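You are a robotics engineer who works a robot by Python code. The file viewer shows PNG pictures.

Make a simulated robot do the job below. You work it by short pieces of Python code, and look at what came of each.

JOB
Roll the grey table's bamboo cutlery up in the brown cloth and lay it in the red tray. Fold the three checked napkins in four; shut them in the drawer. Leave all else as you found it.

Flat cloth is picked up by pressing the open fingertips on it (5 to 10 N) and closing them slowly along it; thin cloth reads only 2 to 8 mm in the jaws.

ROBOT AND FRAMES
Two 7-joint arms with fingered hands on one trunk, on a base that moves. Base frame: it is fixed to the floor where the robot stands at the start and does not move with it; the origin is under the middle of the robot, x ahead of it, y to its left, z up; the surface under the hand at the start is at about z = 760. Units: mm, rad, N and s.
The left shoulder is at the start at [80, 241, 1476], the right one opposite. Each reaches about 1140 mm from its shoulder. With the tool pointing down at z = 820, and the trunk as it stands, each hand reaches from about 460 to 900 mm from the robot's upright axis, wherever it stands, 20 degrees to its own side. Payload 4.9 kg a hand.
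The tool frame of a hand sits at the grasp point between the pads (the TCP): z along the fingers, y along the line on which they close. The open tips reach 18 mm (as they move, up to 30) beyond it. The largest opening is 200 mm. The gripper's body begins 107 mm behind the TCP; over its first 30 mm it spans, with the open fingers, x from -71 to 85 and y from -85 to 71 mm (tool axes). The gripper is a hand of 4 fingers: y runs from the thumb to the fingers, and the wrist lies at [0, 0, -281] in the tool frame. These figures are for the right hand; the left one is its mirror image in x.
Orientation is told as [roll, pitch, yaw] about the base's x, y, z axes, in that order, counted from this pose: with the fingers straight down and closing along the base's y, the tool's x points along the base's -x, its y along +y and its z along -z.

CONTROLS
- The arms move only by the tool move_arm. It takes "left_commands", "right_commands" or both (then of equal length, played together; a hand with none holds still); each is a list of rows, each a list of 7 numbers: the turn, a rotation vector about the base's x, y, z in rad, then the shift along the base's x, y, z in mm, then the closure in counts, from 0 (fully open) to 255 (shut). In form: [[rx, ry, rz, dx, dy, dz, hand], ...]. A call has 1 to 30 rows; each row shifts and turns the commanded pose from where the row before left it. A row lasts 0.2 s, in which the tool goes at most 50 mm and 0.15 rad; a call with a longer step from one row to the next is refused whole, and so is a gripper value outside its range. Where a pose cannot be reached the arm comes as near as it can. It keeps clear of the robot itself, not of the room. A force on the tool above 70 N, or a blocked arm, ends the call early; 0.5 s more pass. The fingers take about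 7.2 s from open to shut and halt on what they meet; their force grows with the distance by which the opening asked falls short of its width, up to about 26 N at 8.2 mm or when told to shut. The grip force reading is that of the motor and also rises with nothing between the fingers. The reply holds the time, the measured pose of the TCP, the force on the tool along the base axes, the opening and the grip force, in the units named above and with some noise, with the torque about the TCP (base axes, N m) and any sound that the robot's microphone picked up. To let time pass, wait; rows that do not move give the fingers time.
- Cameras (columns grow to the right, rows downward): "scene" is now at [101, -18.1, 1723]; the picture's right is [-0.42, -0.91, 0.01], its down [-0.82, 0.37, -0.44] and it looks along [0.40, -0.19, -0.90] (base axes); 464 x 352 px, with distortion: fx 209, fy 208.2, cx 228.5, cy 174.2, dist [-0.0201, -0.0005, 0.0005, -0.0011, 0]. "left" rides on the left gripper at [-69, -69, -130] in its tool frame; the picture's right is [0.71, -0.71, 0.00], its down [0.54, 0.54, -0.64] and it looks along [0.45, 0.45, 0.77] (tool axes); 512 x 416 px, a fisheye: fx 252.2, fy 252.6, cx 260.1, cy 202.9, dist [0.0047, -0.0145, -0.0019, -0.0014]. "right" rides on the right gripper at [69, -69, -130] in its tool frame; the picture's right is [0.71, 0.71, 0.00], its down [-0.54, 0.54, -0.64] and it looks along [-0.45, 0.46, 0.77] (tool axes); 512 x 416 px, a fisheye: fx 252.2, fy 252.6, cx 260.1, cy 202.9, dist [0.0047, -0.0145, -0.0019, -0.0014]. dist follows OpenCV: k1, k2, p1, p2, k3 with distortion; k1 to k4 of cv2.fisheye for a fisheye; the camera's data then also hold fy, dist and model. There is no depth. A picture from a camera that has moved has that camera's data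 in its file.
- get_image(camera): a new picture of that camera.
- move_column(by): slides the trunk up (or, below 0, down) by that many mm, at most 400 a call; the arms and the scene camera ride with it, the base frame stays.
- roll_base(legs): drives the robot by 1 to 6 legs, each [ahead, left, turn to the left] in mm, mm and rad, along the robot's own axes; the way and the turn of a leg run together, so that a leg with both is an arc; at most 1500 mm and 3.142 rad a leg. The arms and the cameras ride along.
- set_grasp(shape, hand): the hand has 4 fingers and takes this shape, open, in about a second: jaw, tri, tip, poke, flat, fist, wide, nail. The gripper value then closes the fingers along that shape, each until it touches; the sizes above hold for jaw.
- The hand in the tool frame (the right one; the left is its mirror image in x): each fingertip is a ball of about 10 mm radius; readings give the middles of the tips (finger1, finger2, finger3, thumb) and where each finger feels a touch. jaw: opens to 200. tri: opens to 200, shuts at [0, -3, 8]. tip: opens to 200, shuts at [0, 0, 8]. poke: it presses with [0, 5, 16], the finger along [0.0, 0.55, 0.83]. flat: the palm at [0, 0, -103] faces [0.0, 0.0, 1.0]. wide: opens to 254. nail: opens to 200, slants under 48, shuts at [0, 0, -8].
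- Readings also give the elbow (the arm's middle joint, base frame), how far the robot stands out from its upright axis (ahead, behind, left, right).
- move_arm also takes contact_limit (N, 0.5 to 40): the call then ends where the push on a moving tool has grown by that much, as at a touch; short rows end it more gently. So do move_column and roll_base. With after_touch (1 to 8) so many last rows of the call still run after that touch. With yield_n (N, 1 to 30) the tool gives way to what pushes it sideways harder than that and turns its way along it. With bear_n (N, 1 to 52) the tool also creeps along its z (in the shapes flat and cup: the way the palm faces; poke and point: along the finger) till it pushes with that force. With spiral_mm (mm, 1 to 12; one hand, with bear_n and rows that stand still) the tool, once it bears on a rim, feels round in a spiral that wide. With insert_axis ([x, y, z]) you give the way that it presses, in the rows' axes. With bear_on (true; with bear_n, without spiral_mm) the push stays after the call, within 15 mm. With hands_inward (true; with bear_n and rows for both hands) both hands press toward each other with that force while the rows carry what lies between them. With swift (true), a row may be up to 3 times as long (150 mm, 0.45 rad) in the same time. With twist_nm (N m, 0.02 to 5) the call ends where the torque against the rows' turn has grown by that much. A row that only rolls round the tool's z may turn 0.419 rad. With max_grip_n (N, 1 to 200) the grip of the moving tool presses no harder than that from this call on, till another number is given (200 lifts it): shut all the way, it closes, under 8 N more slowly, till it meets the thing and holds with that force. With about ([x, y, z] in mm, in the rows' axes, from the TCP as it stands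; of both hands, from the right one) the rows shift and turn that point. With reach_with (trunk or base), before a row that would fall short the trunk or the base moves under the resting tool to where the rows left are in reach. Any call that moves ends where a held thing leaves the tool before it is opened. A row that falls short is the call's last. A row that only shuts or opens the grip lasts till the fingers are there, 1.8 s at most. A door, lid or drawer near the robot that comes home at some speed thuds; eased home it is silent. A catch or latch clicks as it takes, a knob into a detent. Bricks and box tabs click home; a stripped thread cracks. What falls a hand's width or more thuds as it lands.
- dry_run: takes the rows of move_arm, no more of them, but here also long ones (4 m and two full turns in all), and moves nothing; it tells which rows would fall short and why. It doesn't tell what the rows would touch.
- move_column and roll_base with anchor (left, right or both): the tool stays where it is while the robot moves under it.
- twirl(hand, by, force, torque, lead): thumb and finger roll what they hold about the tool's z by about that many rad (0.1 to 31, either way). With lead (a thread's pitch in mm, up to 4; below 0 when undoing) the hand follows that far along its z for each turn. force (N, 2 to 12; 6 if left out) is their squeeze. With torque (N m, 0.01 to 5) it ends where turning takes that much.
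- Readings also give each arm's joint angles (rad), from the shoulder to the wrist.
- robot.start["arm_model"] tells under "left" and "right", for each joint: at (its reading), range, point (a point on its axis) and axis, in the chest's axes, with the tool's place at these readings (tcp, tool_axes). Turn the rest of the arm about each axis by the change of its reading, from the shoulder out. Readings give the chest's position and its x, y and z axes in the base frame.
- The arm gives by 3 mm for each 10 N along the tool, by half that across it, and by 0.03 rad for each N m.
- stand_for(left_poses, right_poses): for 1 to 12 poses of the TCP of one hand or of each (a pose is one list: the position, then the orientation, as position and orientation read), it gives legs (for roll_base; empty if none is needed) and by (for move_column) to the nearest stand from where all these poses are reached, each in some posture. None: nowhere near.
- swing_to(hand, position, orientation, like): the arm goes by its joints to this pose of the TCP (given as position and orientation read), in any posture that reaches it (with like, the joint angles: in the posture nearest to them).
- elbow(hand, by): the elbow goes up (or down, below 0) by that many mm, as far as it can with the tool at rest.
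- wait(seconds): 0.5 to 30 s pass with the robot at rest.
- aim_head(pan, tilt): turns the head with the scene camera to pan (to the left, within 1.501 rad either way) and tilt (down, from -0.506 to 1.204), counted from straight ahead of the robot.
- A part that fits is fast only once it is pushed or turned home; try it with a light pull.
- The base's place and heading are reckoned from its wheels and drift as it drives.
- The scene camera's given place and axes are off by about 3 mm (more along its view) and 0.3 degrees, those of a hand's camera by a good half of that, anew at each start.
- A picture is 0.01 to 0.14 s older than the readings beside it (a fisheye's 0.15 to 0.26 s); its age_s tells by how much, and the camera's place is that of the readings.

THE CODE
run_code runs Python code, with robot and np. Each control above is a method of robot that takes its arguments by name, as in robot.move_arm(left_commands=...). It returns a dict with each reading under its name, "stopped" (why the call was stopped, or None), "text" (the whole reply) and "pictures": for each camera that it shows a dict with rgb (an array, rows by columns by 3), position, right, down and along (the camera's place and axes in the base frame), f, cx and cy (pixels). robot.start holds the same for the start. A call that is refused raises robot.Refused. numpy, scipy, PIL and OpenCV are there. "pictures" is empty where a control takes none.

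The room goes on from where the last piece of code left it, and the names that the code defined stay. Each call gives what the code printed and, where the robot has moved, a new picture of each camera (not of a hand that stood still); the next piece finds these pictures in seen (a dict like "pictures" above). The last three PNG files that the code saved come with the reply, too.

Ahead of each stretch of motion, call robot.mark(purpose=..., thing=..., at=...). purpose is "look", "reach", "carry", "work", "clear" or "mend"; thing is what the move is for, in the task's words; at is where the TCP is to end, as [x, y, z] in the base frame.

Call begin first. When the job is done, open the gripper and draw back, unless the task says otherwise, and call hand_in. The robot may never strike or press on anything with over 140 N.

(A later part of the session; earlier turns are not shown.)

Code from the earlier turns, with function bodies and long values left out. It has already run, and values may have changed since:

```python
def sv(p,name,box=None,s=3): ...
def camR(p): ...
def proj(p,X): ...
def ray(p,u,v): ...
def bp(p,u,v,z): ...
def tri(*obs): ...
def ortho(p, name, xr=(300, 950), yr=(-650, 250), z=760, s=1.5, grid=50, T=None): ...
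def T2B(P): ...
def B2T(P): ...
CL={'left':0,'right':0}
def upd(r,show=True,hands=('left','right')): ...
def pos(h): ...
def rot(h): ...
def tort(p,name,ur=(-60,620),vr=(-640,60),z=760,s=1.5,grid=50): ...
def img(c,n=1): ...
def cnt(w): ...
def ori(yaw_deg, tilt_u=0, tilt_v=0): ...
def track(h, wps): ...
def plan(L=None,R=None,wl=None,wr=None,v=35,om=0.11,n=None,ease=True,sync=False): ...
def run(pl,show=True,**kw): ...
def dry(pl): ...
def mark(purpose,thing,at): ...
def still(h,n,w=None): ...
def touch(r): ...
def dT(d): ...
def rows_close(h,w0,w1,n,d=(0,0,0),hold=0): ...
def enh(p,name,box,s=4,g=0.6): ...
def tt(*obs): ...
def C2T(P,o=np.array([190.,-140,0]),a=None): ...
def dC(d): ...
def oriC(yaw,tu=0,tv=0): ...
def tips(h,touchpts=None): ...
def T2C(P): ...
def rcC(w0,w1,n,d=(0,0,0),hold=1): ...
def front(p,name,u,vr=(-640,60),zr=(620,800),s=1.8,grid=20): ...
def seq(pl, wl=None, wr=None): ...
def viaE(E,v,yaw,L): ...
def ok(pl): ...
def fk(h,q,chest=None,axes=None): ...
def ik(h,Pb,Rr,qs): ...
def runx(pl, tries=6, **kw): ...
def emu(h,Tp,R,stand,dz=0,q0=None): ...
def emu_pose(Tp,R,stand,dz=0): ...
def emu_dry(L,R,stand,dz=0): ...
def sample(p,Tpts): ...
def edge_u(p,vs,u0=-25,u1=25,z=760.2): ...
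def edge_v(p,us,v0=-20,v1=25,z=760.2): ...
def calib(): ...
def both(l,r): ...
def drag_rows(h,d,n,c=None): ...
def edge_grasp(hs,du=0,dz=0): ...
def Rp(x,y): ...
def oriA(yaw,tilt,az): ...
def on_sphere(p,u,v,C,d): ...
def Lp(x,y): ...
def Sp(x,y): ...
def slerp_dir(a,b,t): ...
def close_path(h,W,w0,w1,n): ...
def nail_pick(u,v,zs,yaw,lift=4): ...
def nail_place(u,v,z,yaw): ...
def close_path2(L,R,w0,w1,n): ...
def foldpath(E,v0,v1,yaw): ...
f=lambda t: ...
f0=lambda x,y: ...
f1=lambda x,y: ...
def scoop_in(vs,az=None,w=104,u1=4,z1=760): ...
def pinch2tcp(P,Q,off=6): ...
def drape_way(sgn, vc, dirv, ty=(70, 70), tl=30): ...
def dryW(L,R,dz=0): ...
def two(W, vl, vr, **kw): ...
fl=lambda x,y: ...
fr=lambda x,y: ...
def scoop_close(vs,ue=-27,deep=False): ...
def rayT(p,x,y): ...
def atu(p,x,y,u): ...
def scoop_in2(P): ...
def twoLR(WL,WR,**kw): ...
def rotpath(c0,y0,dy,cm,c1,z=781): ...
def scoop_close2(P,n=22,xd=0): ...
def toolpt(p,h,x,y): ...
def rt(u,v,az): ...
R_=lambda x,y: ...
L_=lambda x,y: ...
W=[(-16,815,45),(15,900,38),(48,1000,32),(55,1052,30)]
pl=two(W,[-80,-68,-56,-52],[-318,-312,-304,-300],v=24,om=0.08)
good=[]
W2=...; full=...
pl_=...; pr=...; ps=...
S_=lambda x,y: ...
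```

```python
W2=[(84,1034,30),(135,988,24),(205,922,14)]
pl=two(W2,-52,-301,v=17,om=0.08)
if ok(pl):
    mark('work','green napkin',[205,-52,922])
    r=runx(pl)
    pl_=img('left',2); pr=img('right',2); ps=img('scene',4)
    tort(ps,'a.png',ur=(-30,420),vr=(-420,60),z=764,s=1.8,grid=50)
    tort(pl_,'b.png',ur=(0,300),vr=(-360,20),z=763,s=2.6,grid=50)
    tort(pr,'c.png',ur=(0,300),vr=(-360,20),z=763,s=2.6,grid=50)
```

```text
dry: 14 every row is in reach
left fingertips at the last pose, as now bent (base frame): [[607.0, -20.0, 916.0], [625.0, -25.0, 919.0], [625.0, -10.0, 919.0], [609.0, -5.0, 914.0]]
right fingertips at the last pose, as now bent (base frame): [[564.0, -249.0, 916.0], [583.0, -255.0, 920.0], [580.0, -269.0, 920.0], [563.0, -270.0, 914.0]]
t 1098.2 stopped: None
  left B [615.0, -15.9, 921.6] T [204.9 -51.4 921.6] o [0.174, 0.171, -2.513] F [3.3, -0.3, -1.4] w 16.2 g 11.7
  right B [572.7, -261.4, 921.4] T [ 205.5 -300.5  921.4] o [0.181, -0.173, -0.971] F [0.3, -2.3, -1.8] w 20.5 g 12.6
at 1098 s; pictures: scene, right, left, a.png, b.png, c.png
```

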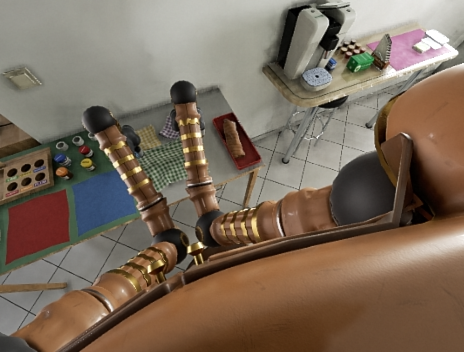

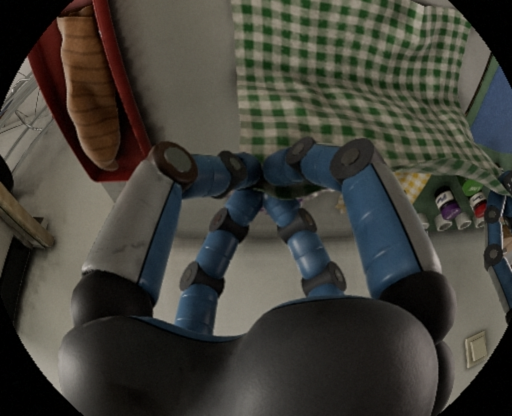

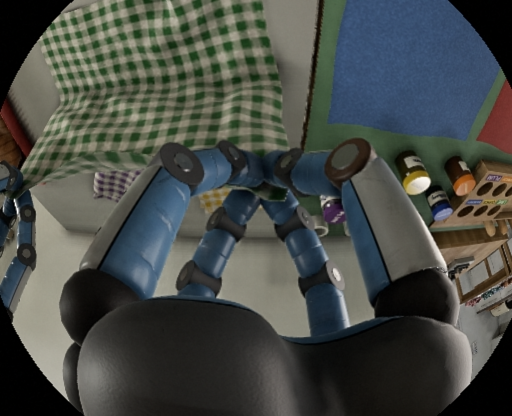

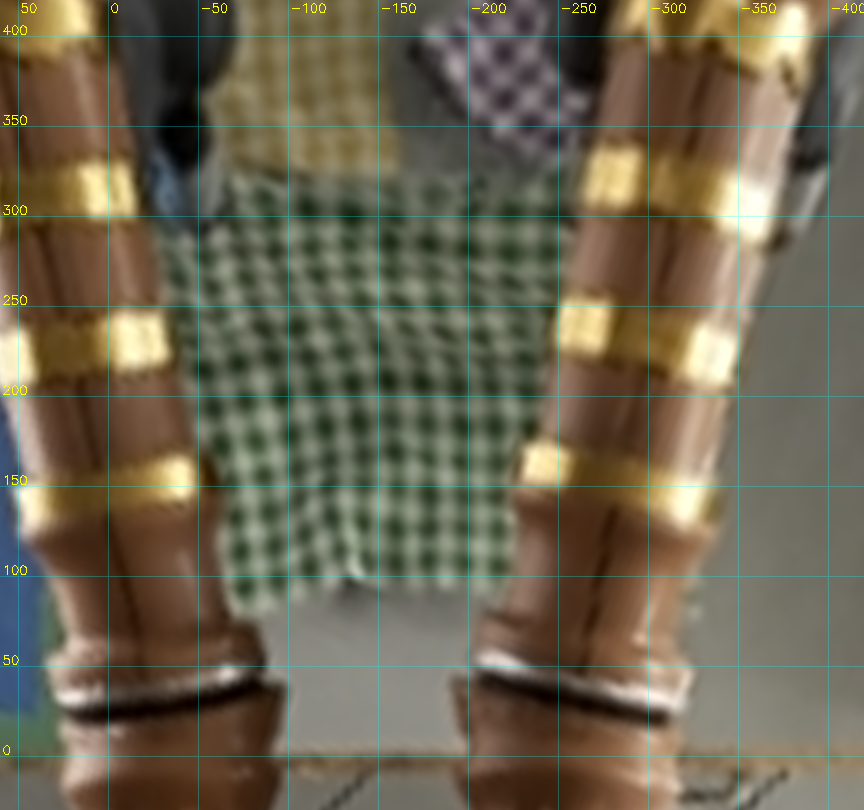

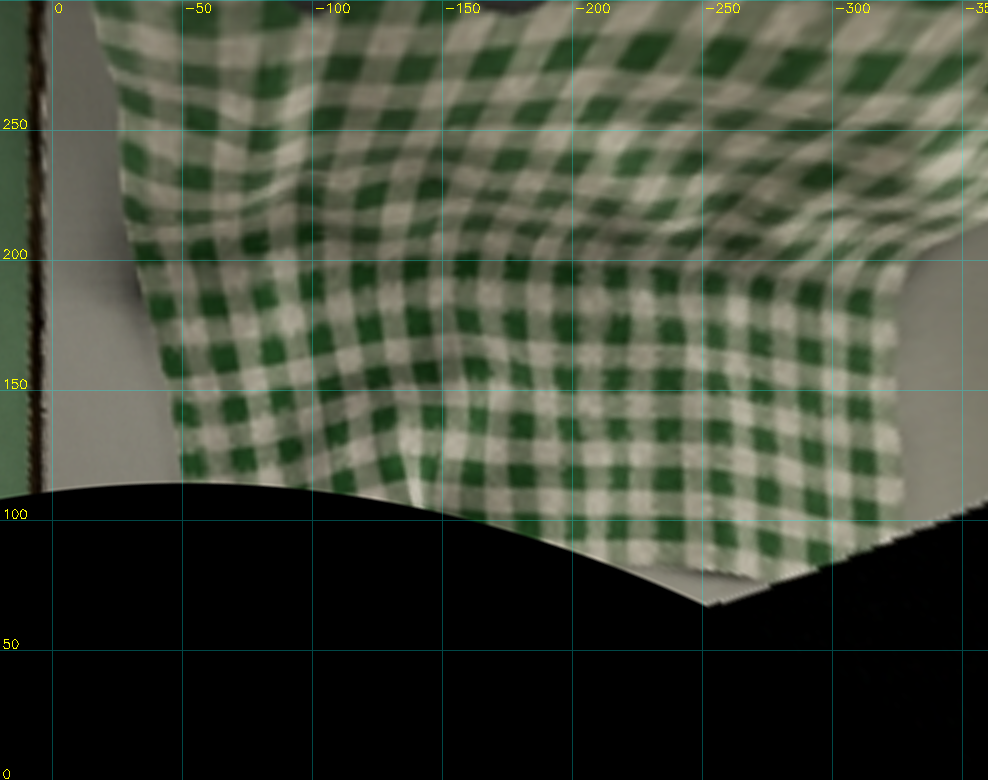

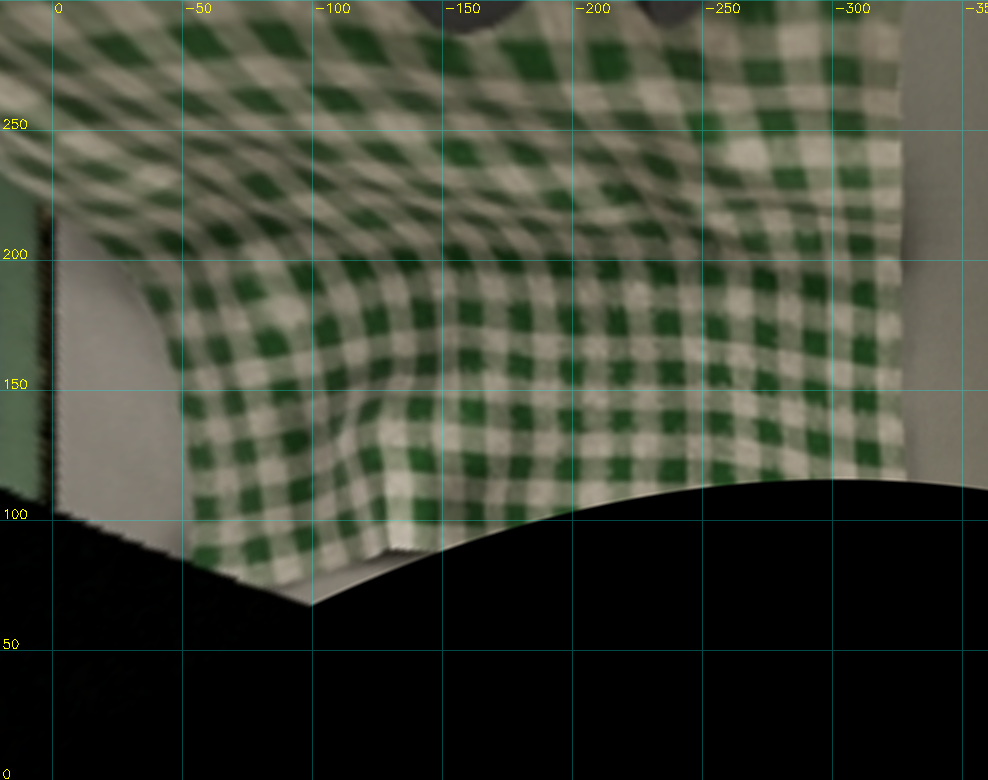

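```python
WL=[(210,-54,903,13),(190,-58,878,13),(156,-62,842,13),(124,-65,805,13)]
WR=[(210,-302,903,13),(190,-306,878,13),(156,-309,842,13),(124,-312,805,13)]
pl=twoLR(WL,WR,v=16,om=0.08)
if ok(pl):
    mark('work','green napkin',[124,-65,805])
    r=runx(pl)
    pl_=img('left',2); pr=img('right',2); ps=img('scene',4)
    tort(ps,'a.png',ur=(-30,420),vr=(-420,60),z=770,s=1.8,grid=50)
    tort(pl_,'b.png',ur=(30,270),vr=(-280,0),z=763,s=3.5,grid=50)
    tort(pr,'c.png',ur=(30,270),vr=(-380,-100),z=763,s=3.5,grid=50)
```

```text
dry: 12 every row is in reach
left fingertips at the last pose, as now bent (base frame): [[525.0, -20.0, 800.0], [543.0, -24.0, 803.0], [543.0, -9.0, 802.0], [527.0, -4.0, 798.0]]
right fingertips at the last pose, as now bent (base frame): [[482.0, -246.0, 800.0], [500.0, -252.0, 803.0], [498.0, -266.0, 803.0], [480.0, -267.0, 798.0]]
t 1101.9 stopped: None
  left B [533.3, -15.5, 805.0] T [124.4 -65.1 805. ] o [0.162, 0.157, -2.517] F [1.4, -0.6, 0.8] w 16.2 g 12.2
  right B [490.6, -259.2, 804.9] T [ 124.2 -312.5  804.9] o [0.157, -0.157, -0.974] F [2.9, -1.2, -0.8] w 20.5 g 12.3
at 1102 s; pictures: scene, right, left, a.png, b.png, c.png
```

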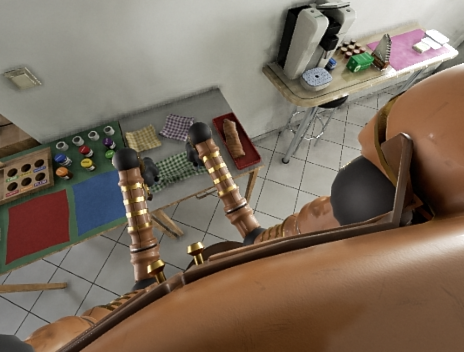

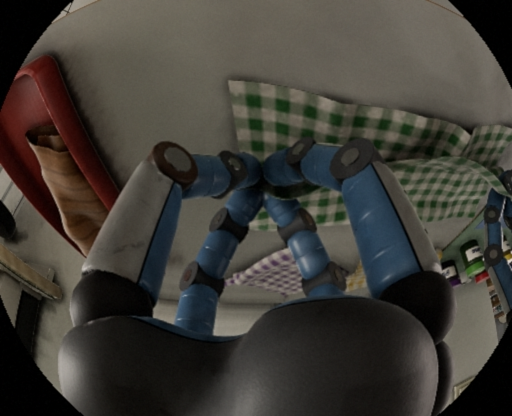

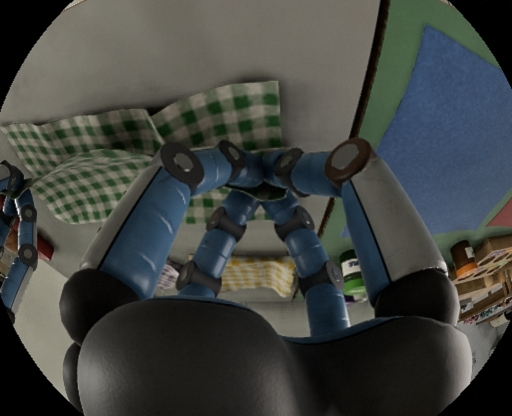

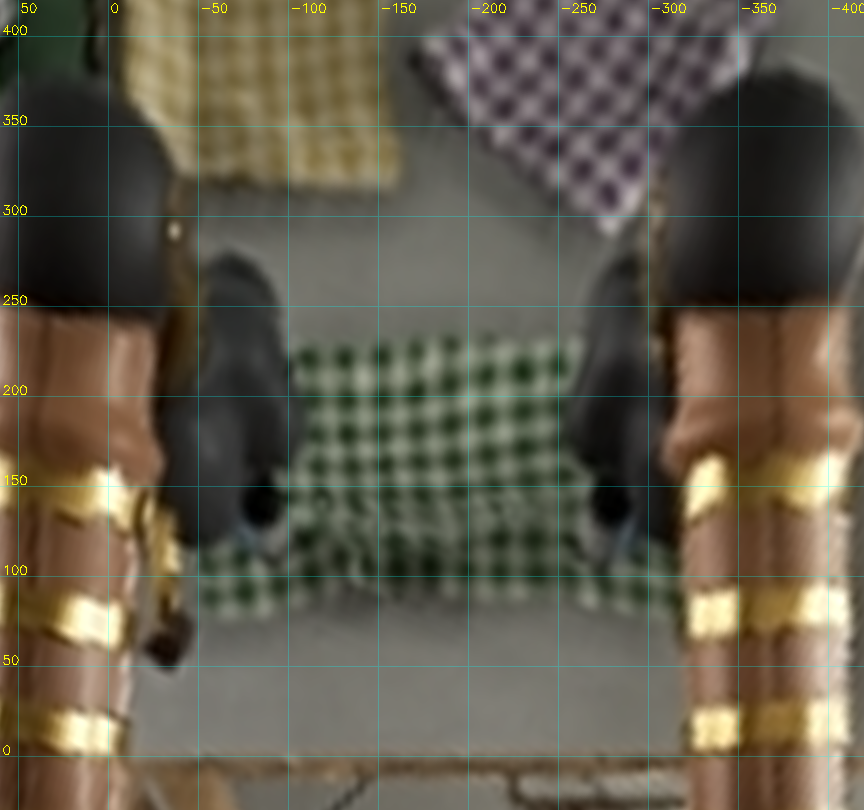

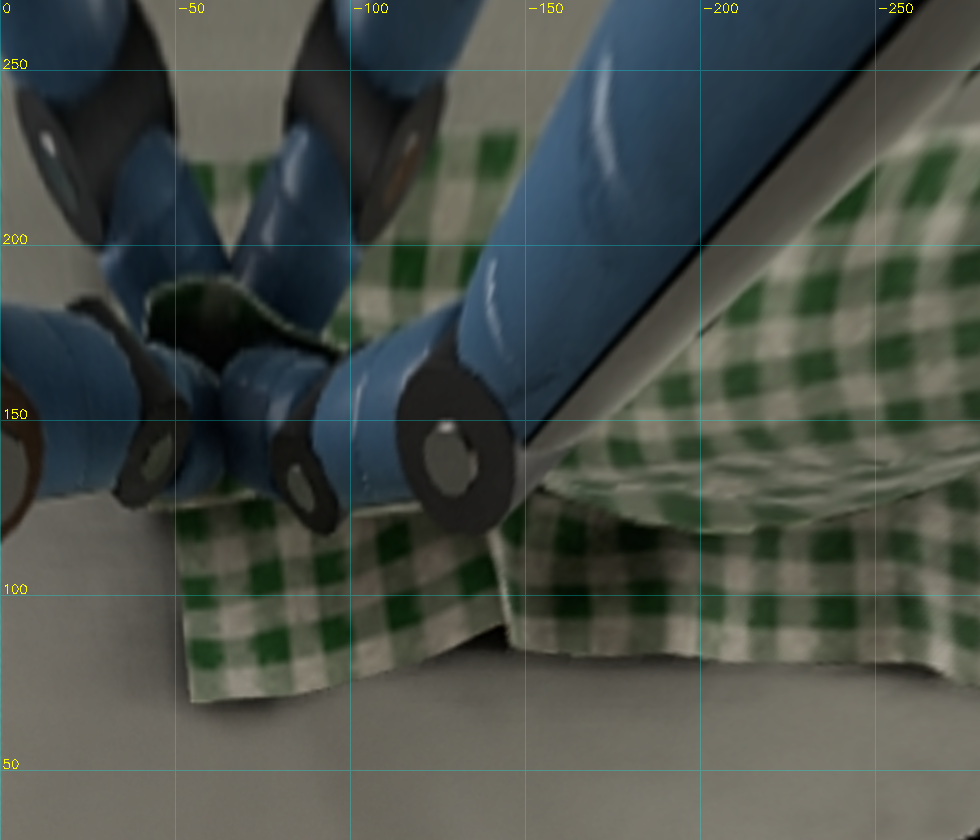

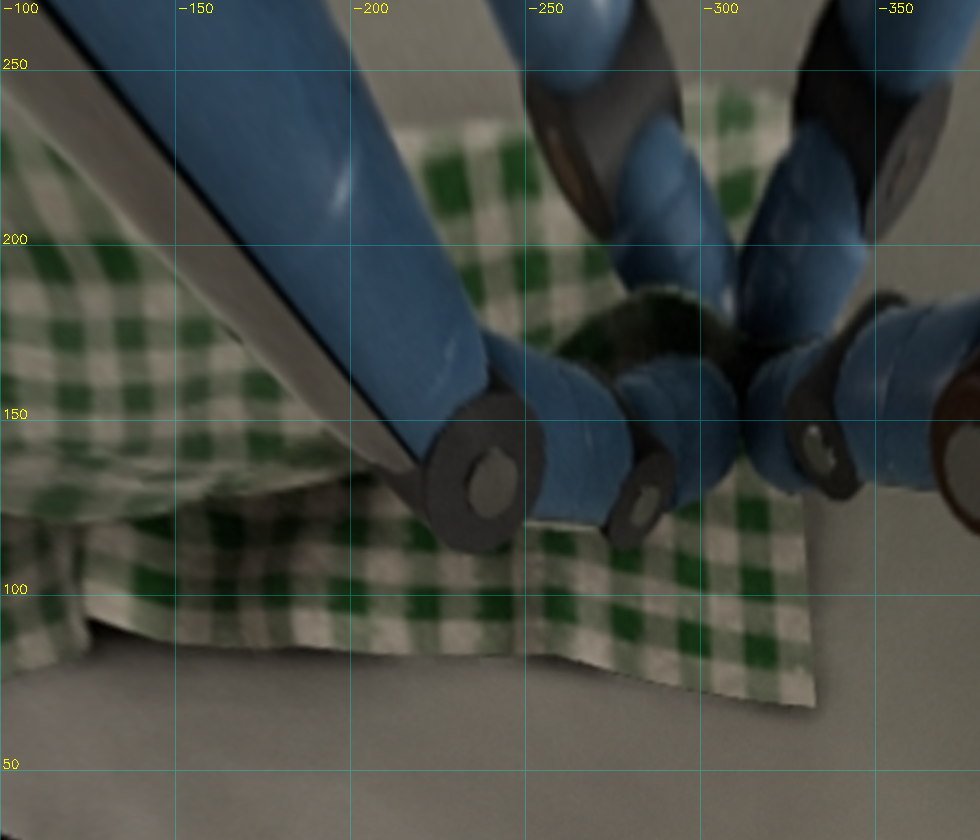

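```python
pl=twoLR([(108,-66,802,13),(97,-66,791,12)],[(102,-313,802,13),(89,-313,791,12)],n=4,ease=False)
l=pl['left_commands']+rows_close('left',16,56,8,d=(-9,0,10))
rr=pl['right_commands']+rows_close('right',20,56,8,d=(-9,0,10))
pl=both(l,rr)
if ok(pl):
    mark('work','green napkin',[97,-66,791])
    r=runx(pl)
    pl=plan(L=[([70,-63,806],ori(-135,12)),([45,-30,838],ori(-135,14)),([0,50,885],ori(-135,20))],
        R=[([62,-314,807],ori(-45,12)),([58,-297,835],ori(-45,10)),([90,-245,868],ori(-45,6))],wl=90,wr=110,v=18,om=0.08,sync=True)
    for h in ('left','right'):
        for i in range(3): pl[h+'_commands'][i][6]=CL[h]
    if ok(pl):
        mark('clear','green napkin',[0,50,885])
        r=runx(pl)
    pl_=img('left',2); pr=img('right',2); ps=img('scene',4)
    tort(ps,'a.png',ur=(-30,420),vr=(-420,60),z=770,s=1.8,grid=50)
    tort(pl_,'b.png',ur=(10,270),vr=(-380,0),z=766,s=2.6,grid=50)
    tort(pr,'c.png',ur=(10,270),vr=(-380,0),z=766,s=2.6,grid=50)
```

```text
dry: 12 every row is in reach
left fingertips at the last pose, as now bent (base frame): [[489.0, -14.0, 796.0], [507.0, -19.0, 799.0], [507.0, -4.0, 798.0], [491.0, 1.0, 795.0]]
right fingertips at the last pose, as now bent (base frame): [[438.0, -239.0, 796.0], [457.0, -245.0, 800.0], [454.0, -259.0, 800.0], [437.0, -260.0, 795.0]]
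t 1105.4 stopped: None
  left B [497.2, -10.3, 801.4] T [ 87.9 -66.2 801.4] o [0.15, 0.148, -2.518] F [2.4, -2.2, -1.4] w 55.8 g 0.0
  right B [446.4, -251.4, 801.8] T [  79.4 -312.4  801.8] o [0.15, -0.147, -0.972] F [0.1, -2.5, -2.2] w 55.1 g 0.0
dry: 12 every row is in reach
left fingertips at the last pose, as now bent (base frame): [[405.0, 97.0, 869.0], [453.0, 89.0, 887.0], [462.0, 140.0, 887.0], [414.0, 149.0, 869.0]]
right fingertips at the last pose, as now bent (base frame): [[449.0, -157.0, 857.0], [500.0, -166.0, 863.0], [491.0, -217.0, 863.0], [440.0, -208.0, 857.0]]
t 1108.8 stopped: None
  left B [430.8, 119.7, 884.9] T [1.000e-01 5.050e+01 8.849e+02] o [0.248, 0.241, -2.499] F [-0.2, -2.4, 0.4] w 90.1 g 0.0
  right B [469.1, -186.2, 867.4] T [  90.5 -244.3  867.4] o [0.075, -0.082, -0.963] F [2.3, -1.9, -2.1] w 109.6 g 0.0
at 1109 s; pictures: scene, right, left, a.png, b.png, c.png
```

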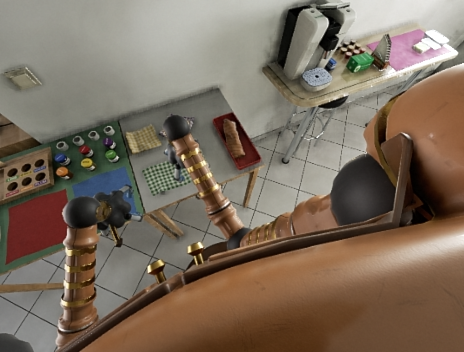

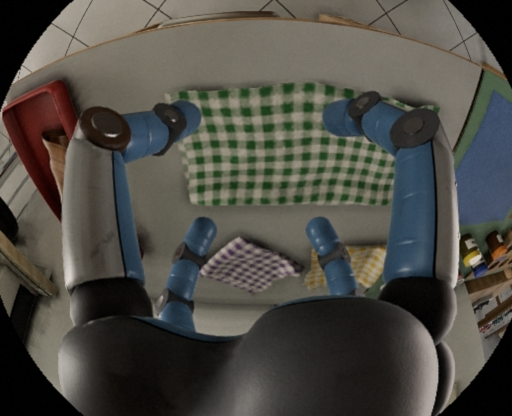

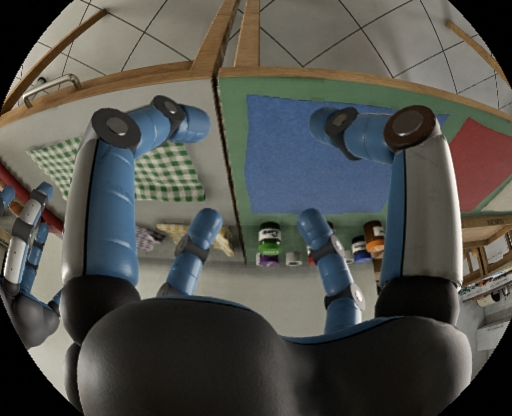

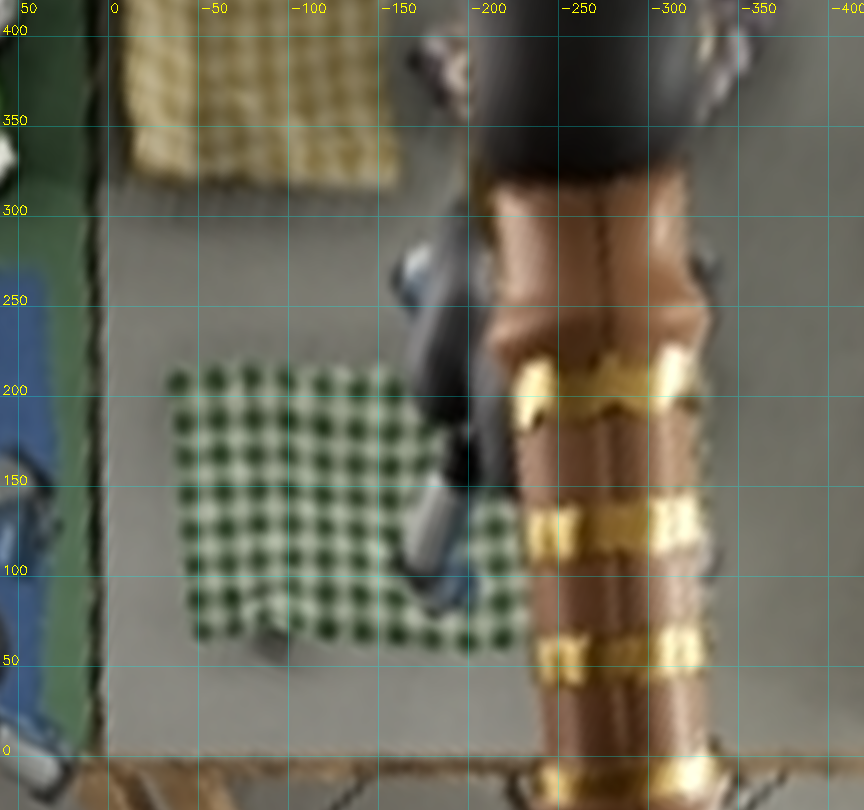

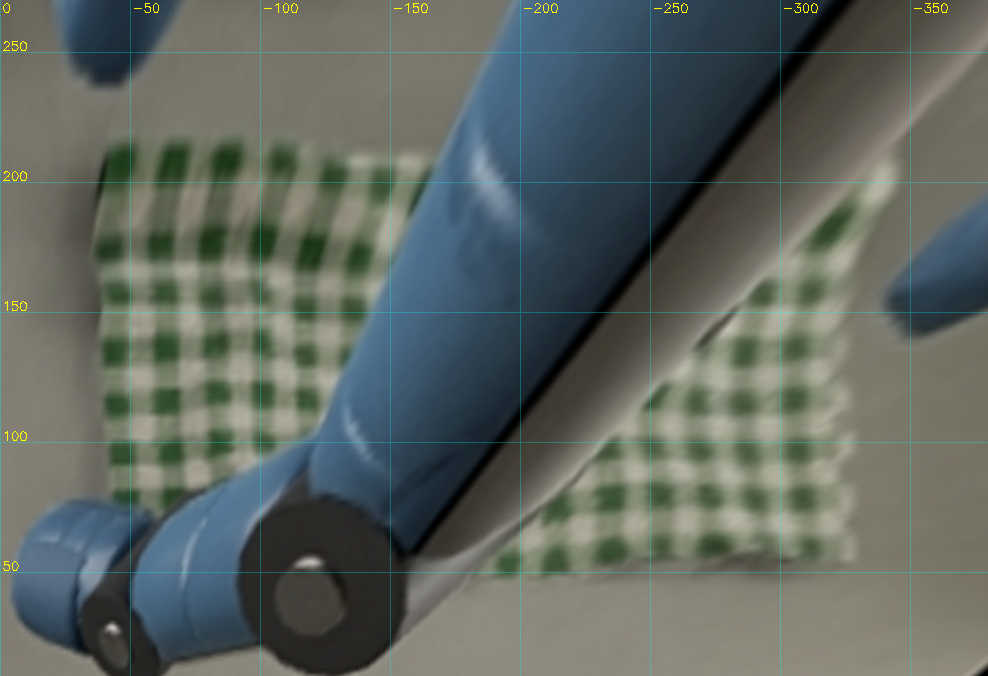

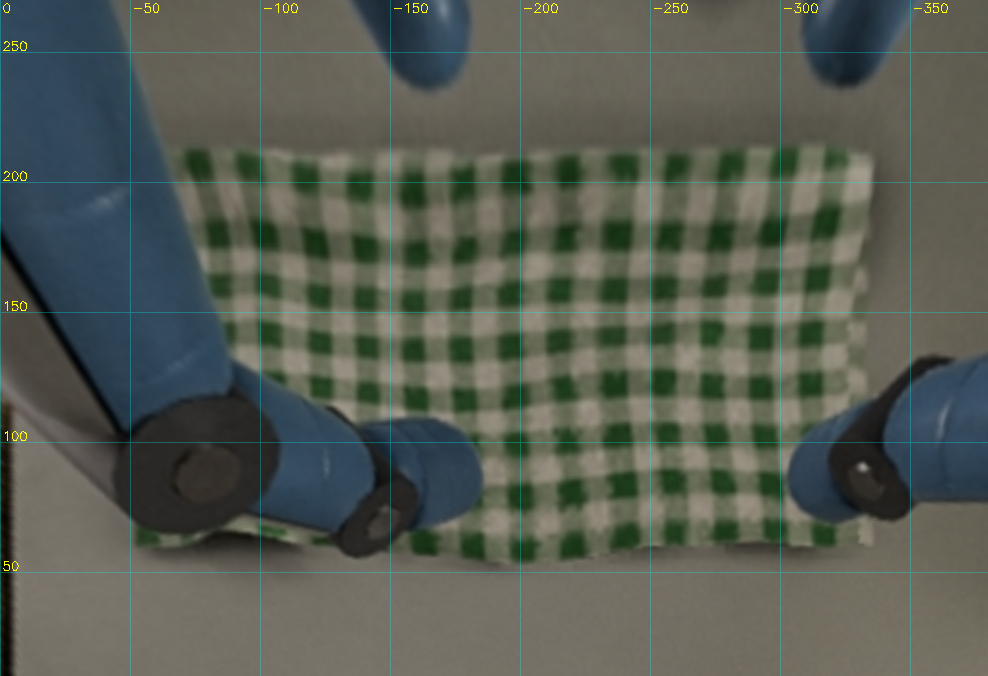

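```python
pl=plan(R=[([122,-198,832],ori(-45,2)),([133,-187,800],ori(-45,0)),([133,-187,785],ori(-45,0))],L=[([-20,60,890],ori(-135,22))],wr=110,wl=100,v=22,om=0.08)
if ok(pl):
    mark('reach','green napkin',[133,-187,782])
    r=run(pl)
    z=785
    W=[([139,-182,z],ori(-34,0)),([142,-175,z],ori(-15,0)),([142,-175,z],ori(15,0)),([138,-190,z],ori(36,0)),([122,-222,z],ori(45,0))]
    pl=plan(R=W,v=16,om=0.10)
    pl['right_commands']=still('right',4)['right_commands']+[[*row[:5],0,row[6]] for row in pl['right_commands']]
    print(len(pl['right_commands']))
    if ok(pl):
        mark('work','green napkin',[122,-222,782])
        r=run(pl,bear_n=5)
    pl_=img('left',2); pr=img('right',2); ps=img('scene',4)
    tort(ps,'a.png',ur=(-70,520),vr=(-480,60),z=768,s=1.6,grid=50)
    tort(pl_,'b.png',ur=(-70,330),vr=(-380,-40),z=766,s=2.3,grid=50)
    tort(pr,'c.png',ur=(-70,330),vr=(-380,-40),z=766,s=2.3,grid=50)
```

```text
dry: 8 every row is in reach
left fingertips at the last pose, as now bent (base frame): [[374.0, 100.0, 868.0], [444.0, 87.0, 898.0], [457.0, 163.0, 898.0], [387.0, 176.0, 868.0]]
right fingertips at the last pose, as now bent (base frame): [[484.0, -85.0, 778.0], [573.0, -101.0, 778.0], [558.0, -190.0, 777.0], [468.0, -175.0, 777.0]]
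t 1111.4 stopped: None
  left B [412.9, 132.3, 890.6] T [-19.7  59.8 890.6] o [0.281, 0.265, -2.491] F [1.0, -0.7, -0.5] w 99.7 g 0.1
  right B [520.5, -137.9, 785.3] T [ 132.8 -187.8  785.3] o [0.003, 0.005, -0.955] F [-0.5, -3.3, 0.4] w 109.6 g 0.1
23
dry: 23 every row is in reach
right fingertips at the last pose, as now bent (base frame): [[452.0, -206.0, 778.0], [468.0, -117.0, 777.0], [557.0, -133.0, 777.0], [542.0, -223.0, 778.0]]
t 1116.5 stopped: None
  right B [504.7, -168.7, 780.5] T [ 122.6 -220.9  780.5] o [-0.002, -0.002, 0.606] F [4.1, 0.2, 5.0] w 109.2 g 0.2
at 1116 s; pictures: scene, right, left, a.png, b.png, c.png
```

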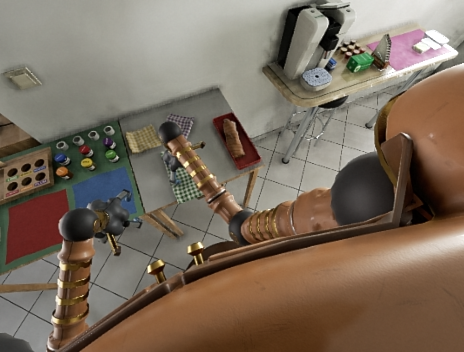

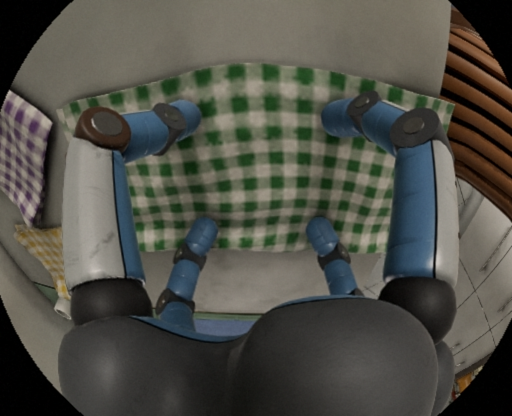

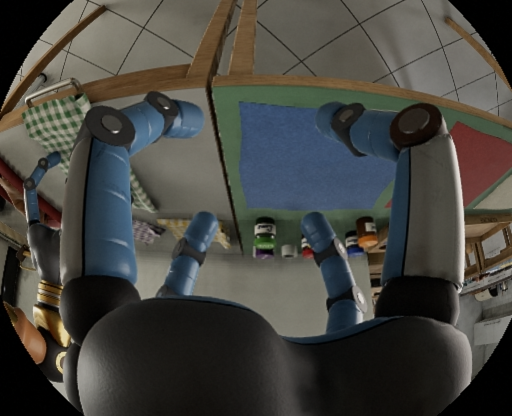

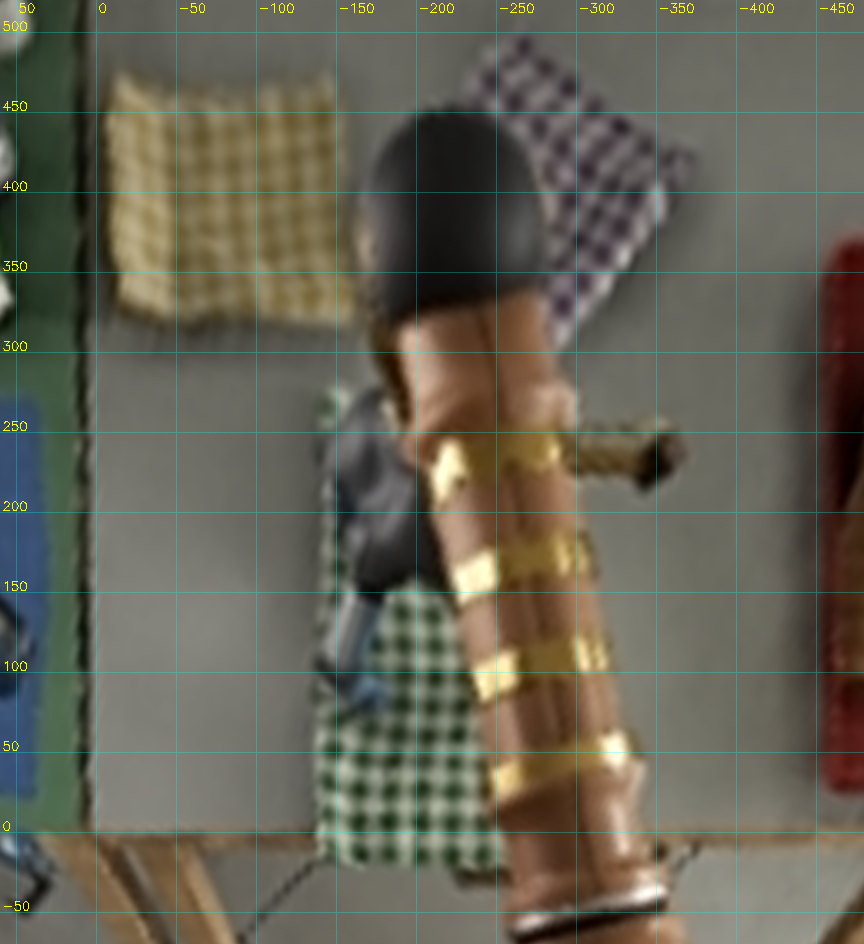

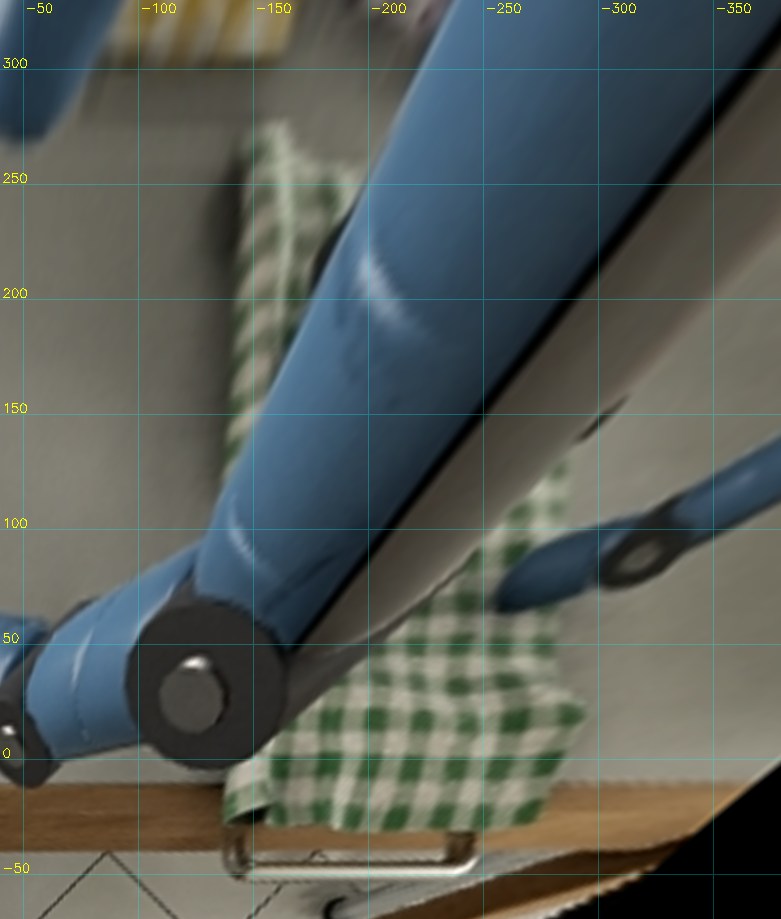

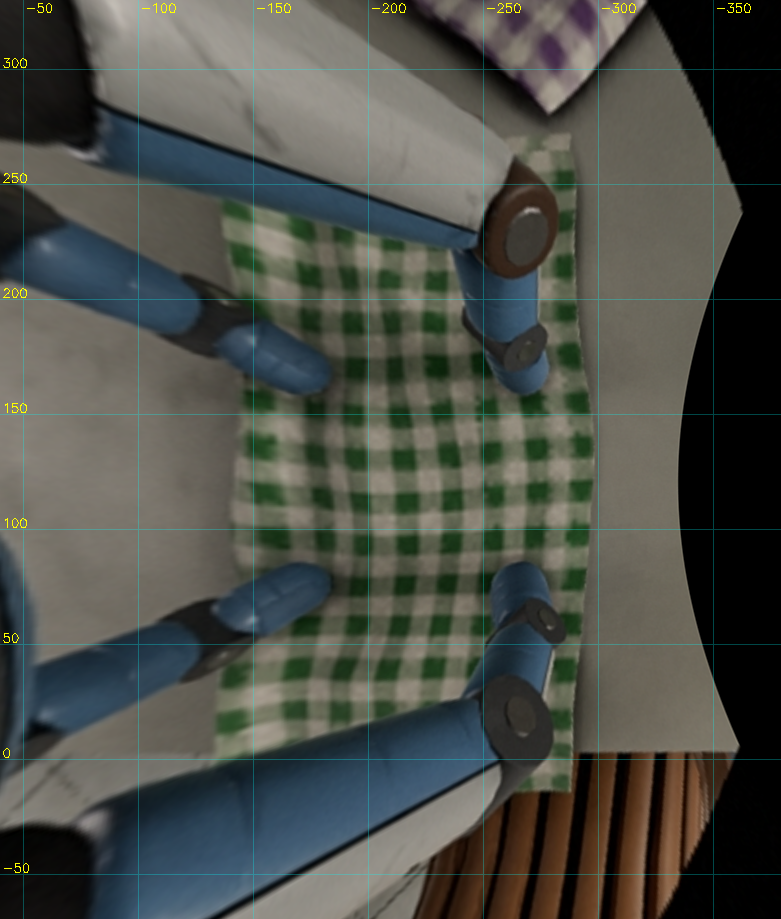

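```python
body_pic=pr
z=B2T(pos('right'))[2]
pl=plan(R=[([106,-240,z],ori(45,0))],v=9,om=0.05)
if ok(pl):
    mark('work','green napkin',[106,-240,781])
    r=run(pl,bear_n=5)
    pl=plan(R=[([108,-244,815],ori(45,0)),([170,-370,875],ori(25,4)),([250,-440,905],ori(5,8))],L=[([-21,50,888],ori(-135,22)),([-24,-100,860],ori(-135,27)),([-24,-235,828],ori(-135,30))],wl=110,wr=84,v=32,om=0.12,sync=True)
    for i in range(2): pl['right_commands'][i][6]=CL['right']
    print(len(pl['left_commands']))
    if ok(pl):
        mark('reach','green napkin',[-24,-235,828])
        r=run(pl)
    pl_=img('left',2); pr=img('right',2); ps=img('scene',4)
    tort(ps,'a.png',ur=(-70,520),vr=(-480,60),z=768,s=1.6,grid=50)
    enh(pl_,'b.png',(130,60,400,270),s=4,g=0.8)
    tort(pr,'c.png',ur=(100,520),vr=(-460,-100),z=770,s=2.3,grid=50)
```

```text
dry: 5 every row is in reach
right fingertips at the last pose, as now bent (base frame): [[433.0, -223.0, 770.0], [449.0, -133.0, 770.0], [536.0, -148.0, 769.0], [522.0, -238.0, 769.0]]
t 1117.8 stopped: None
  right B [485.1, -184.5, 780.3] T [ 106.  -239.8  780.3] o [0.0, -0.002, 0.614] F [4.3, 0.1, 6.8] w 109.9 g 0.0
13
dry: 13 every row is in reach
left fingertips at the last pose, as now bent (base frame): [[319.0, -193.0, 799.0], [390.0, -205.0, 842.0], [405.0, -123.0, 842.0], [333.0, -110.0, 800.0]]
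right fingertips at the last pose, as now bent (base frame): [[530.0, -402.0, 885.0], [599.0, -343.0, 893.0], [658.0, -413.0, 902.0], [588.0, -472.0, 894.0]]
t 1125.7 stopped: None
  left B [357.7, -154.7, 828.5] T [ -24.7 -232.4  828.5] o [0.384, 0.365, -2.457] F [1.9, 0.6, -1.7] w 109.6 g 0.1
  right B [591.7, -407.2, 901.9] T [ 249.3 -440.9  901.9] o [-0.014, -0.134, -0.077] F [0.2, -2.0, -2.5] w 84.5 g 0.1
at 1126 s; pictures: scene, right, left, a.png, b.png, c.png
```

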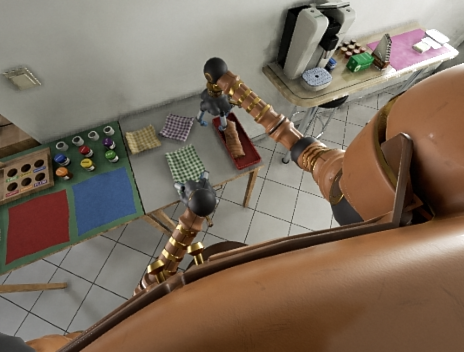

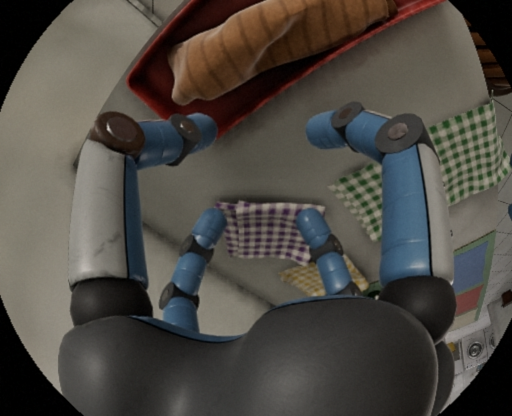

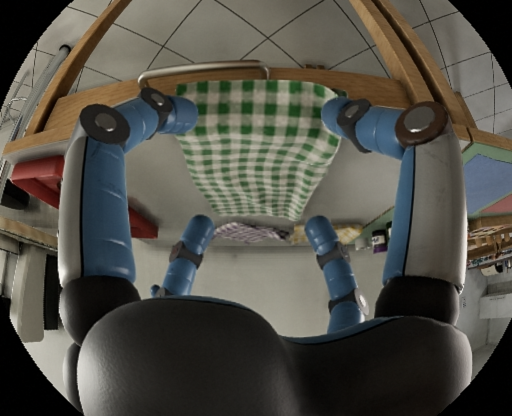

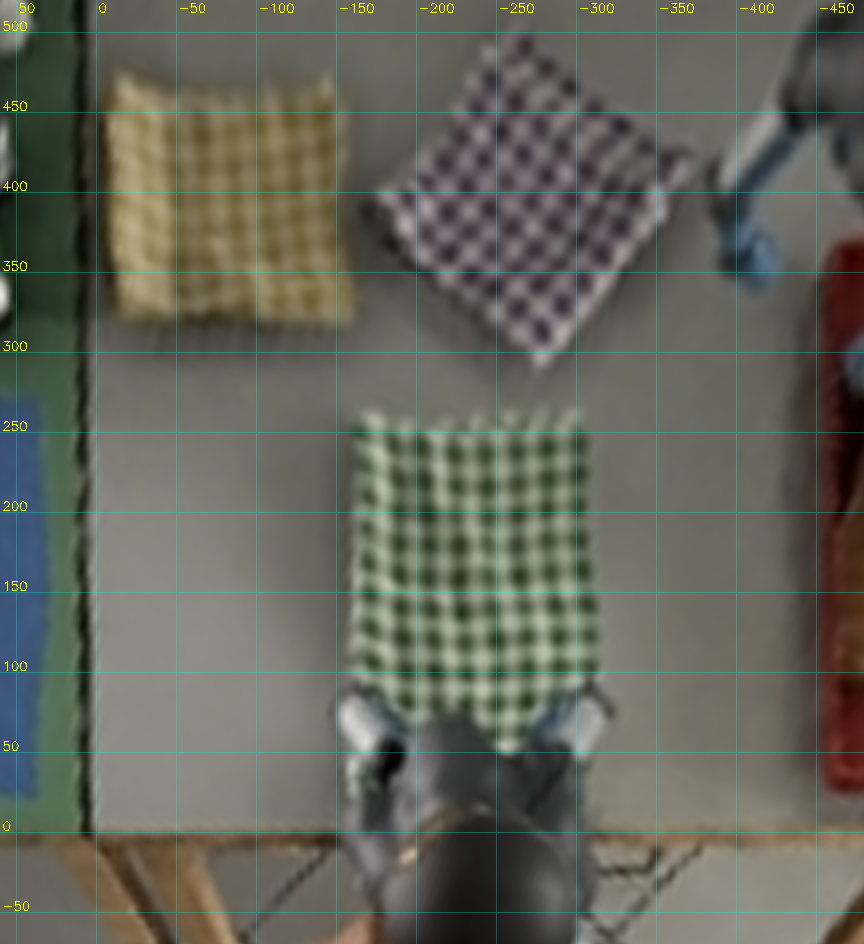

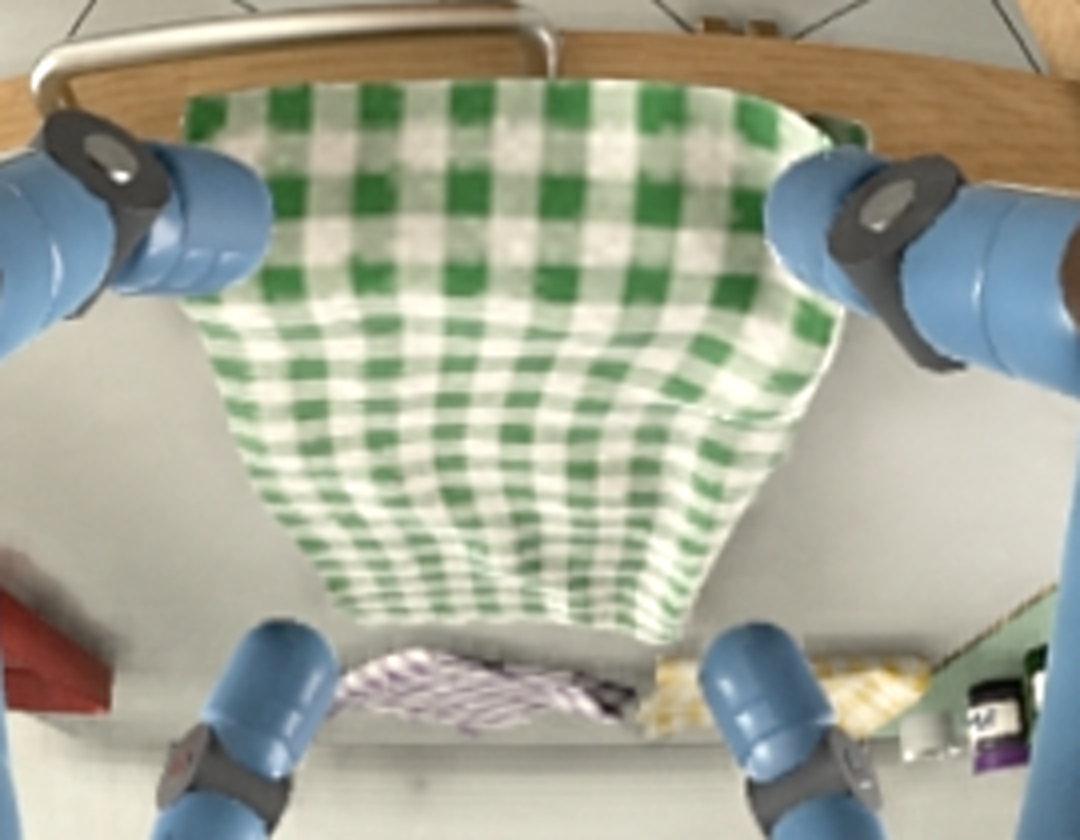

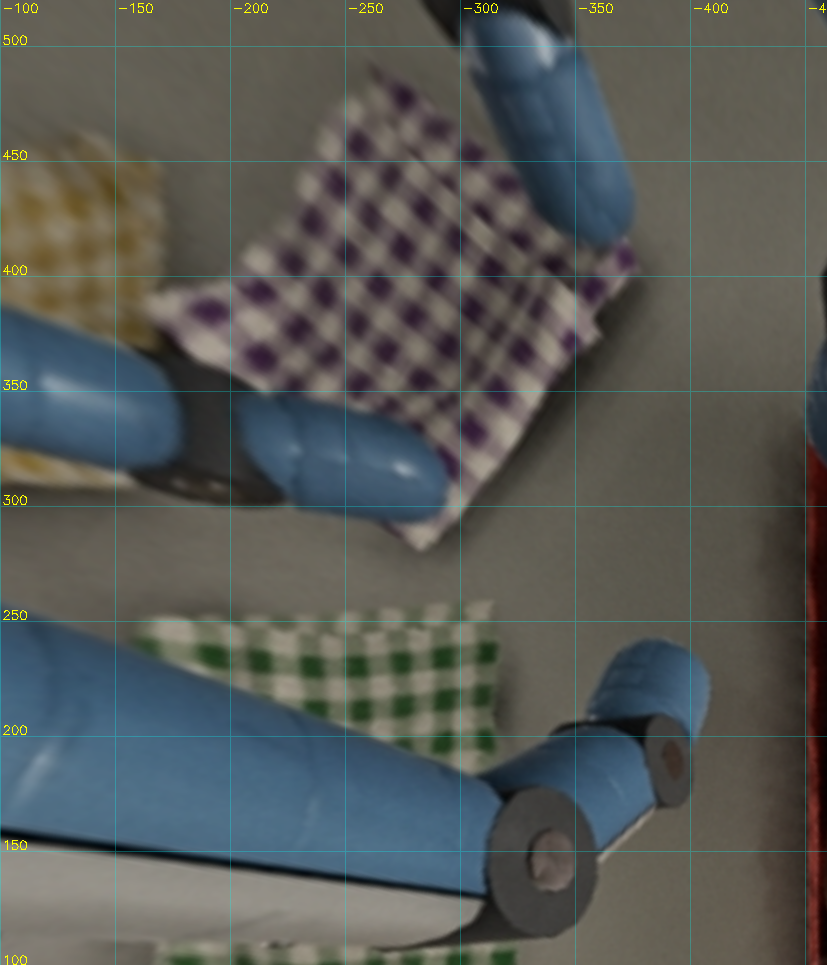

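```python
pl=scoop_in2({'left':(-233,112,22,750)})
if ok(pl):
    mark('reach','green napkin',[22,-233,750])
    r=run(pl)
    pl_=img('left',2)
    enh(pl_,'a.png',(100,40,420,300),s=3,g=0.8)
```

```text
dry: 14 every row is in reach
left fingertips at the last pose, as now bent (base frame): [[374.0, -204.0, 710.0], [431.0, -214.0, 780.0], [446.0, -125.0, 780.0], [389.0, -115.0, 710.0]]
t 1128.9 stopped: None
  left B [404.0, -163.0, 750.3] T [  22.4 -232.6  750.3] o [0.7, 0.571, -2.319] F [2.1, -1.2, -1.6] w 111.5 g 0.1
at 1129 s; pictures: scene, left, a.png
```

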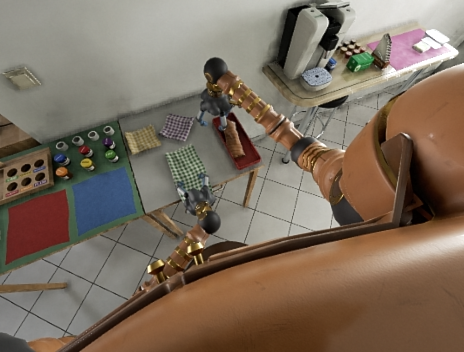

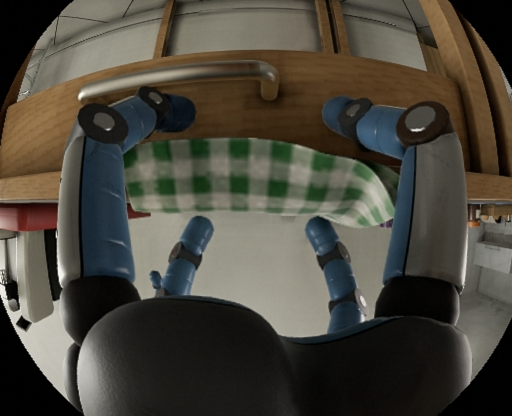

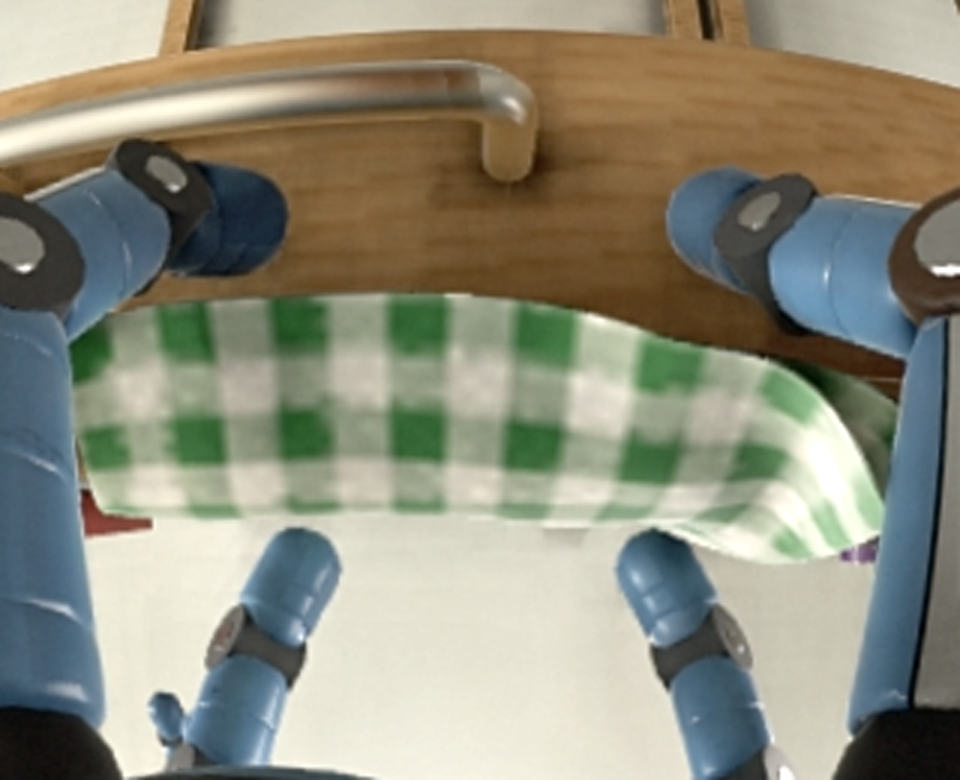

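```python
pl=scoop_close2({'left':(-233,-23,True)},n=22,xd=4)
if ok(pl):
    mark('reach','green napkin',[-23,-233,779])
    r=runx(pl,max_grip_n=12)
    pl_=img('left',2); pr=img('right',2); ps=img('scene',4)
    enh(pl_,'a.png',(100,60,420,270),s=3.3,g=0.7)
    tort(ps,'b.png',ur=(-70,420),vr=(-420,60),z=768,s=1.8,grid=50)
    enh(pr,'c.png',(400,60,512,240),s=5,g=0.7)
```

```text
dry: 23 every row is in reach
left fingertips at the last pose, as now bent (base frame): [[328.0, -198.0, 738.0], [387.0, -209.0, 810.0], [402.0, -117.0, 809.0], [344.0, -107.0, 738.0]]
t 1134.0 stopped: None
  left B [359.4, -156.4, 778.5] T [ -22.7 -233.8  778.5] o [0.7, 0.571, -2.318] F [2.1, -1.1, -2.5] w 24.4 g 5.7
at 1134 s; pictures: scene, left, a.png, b.png, c.png
```

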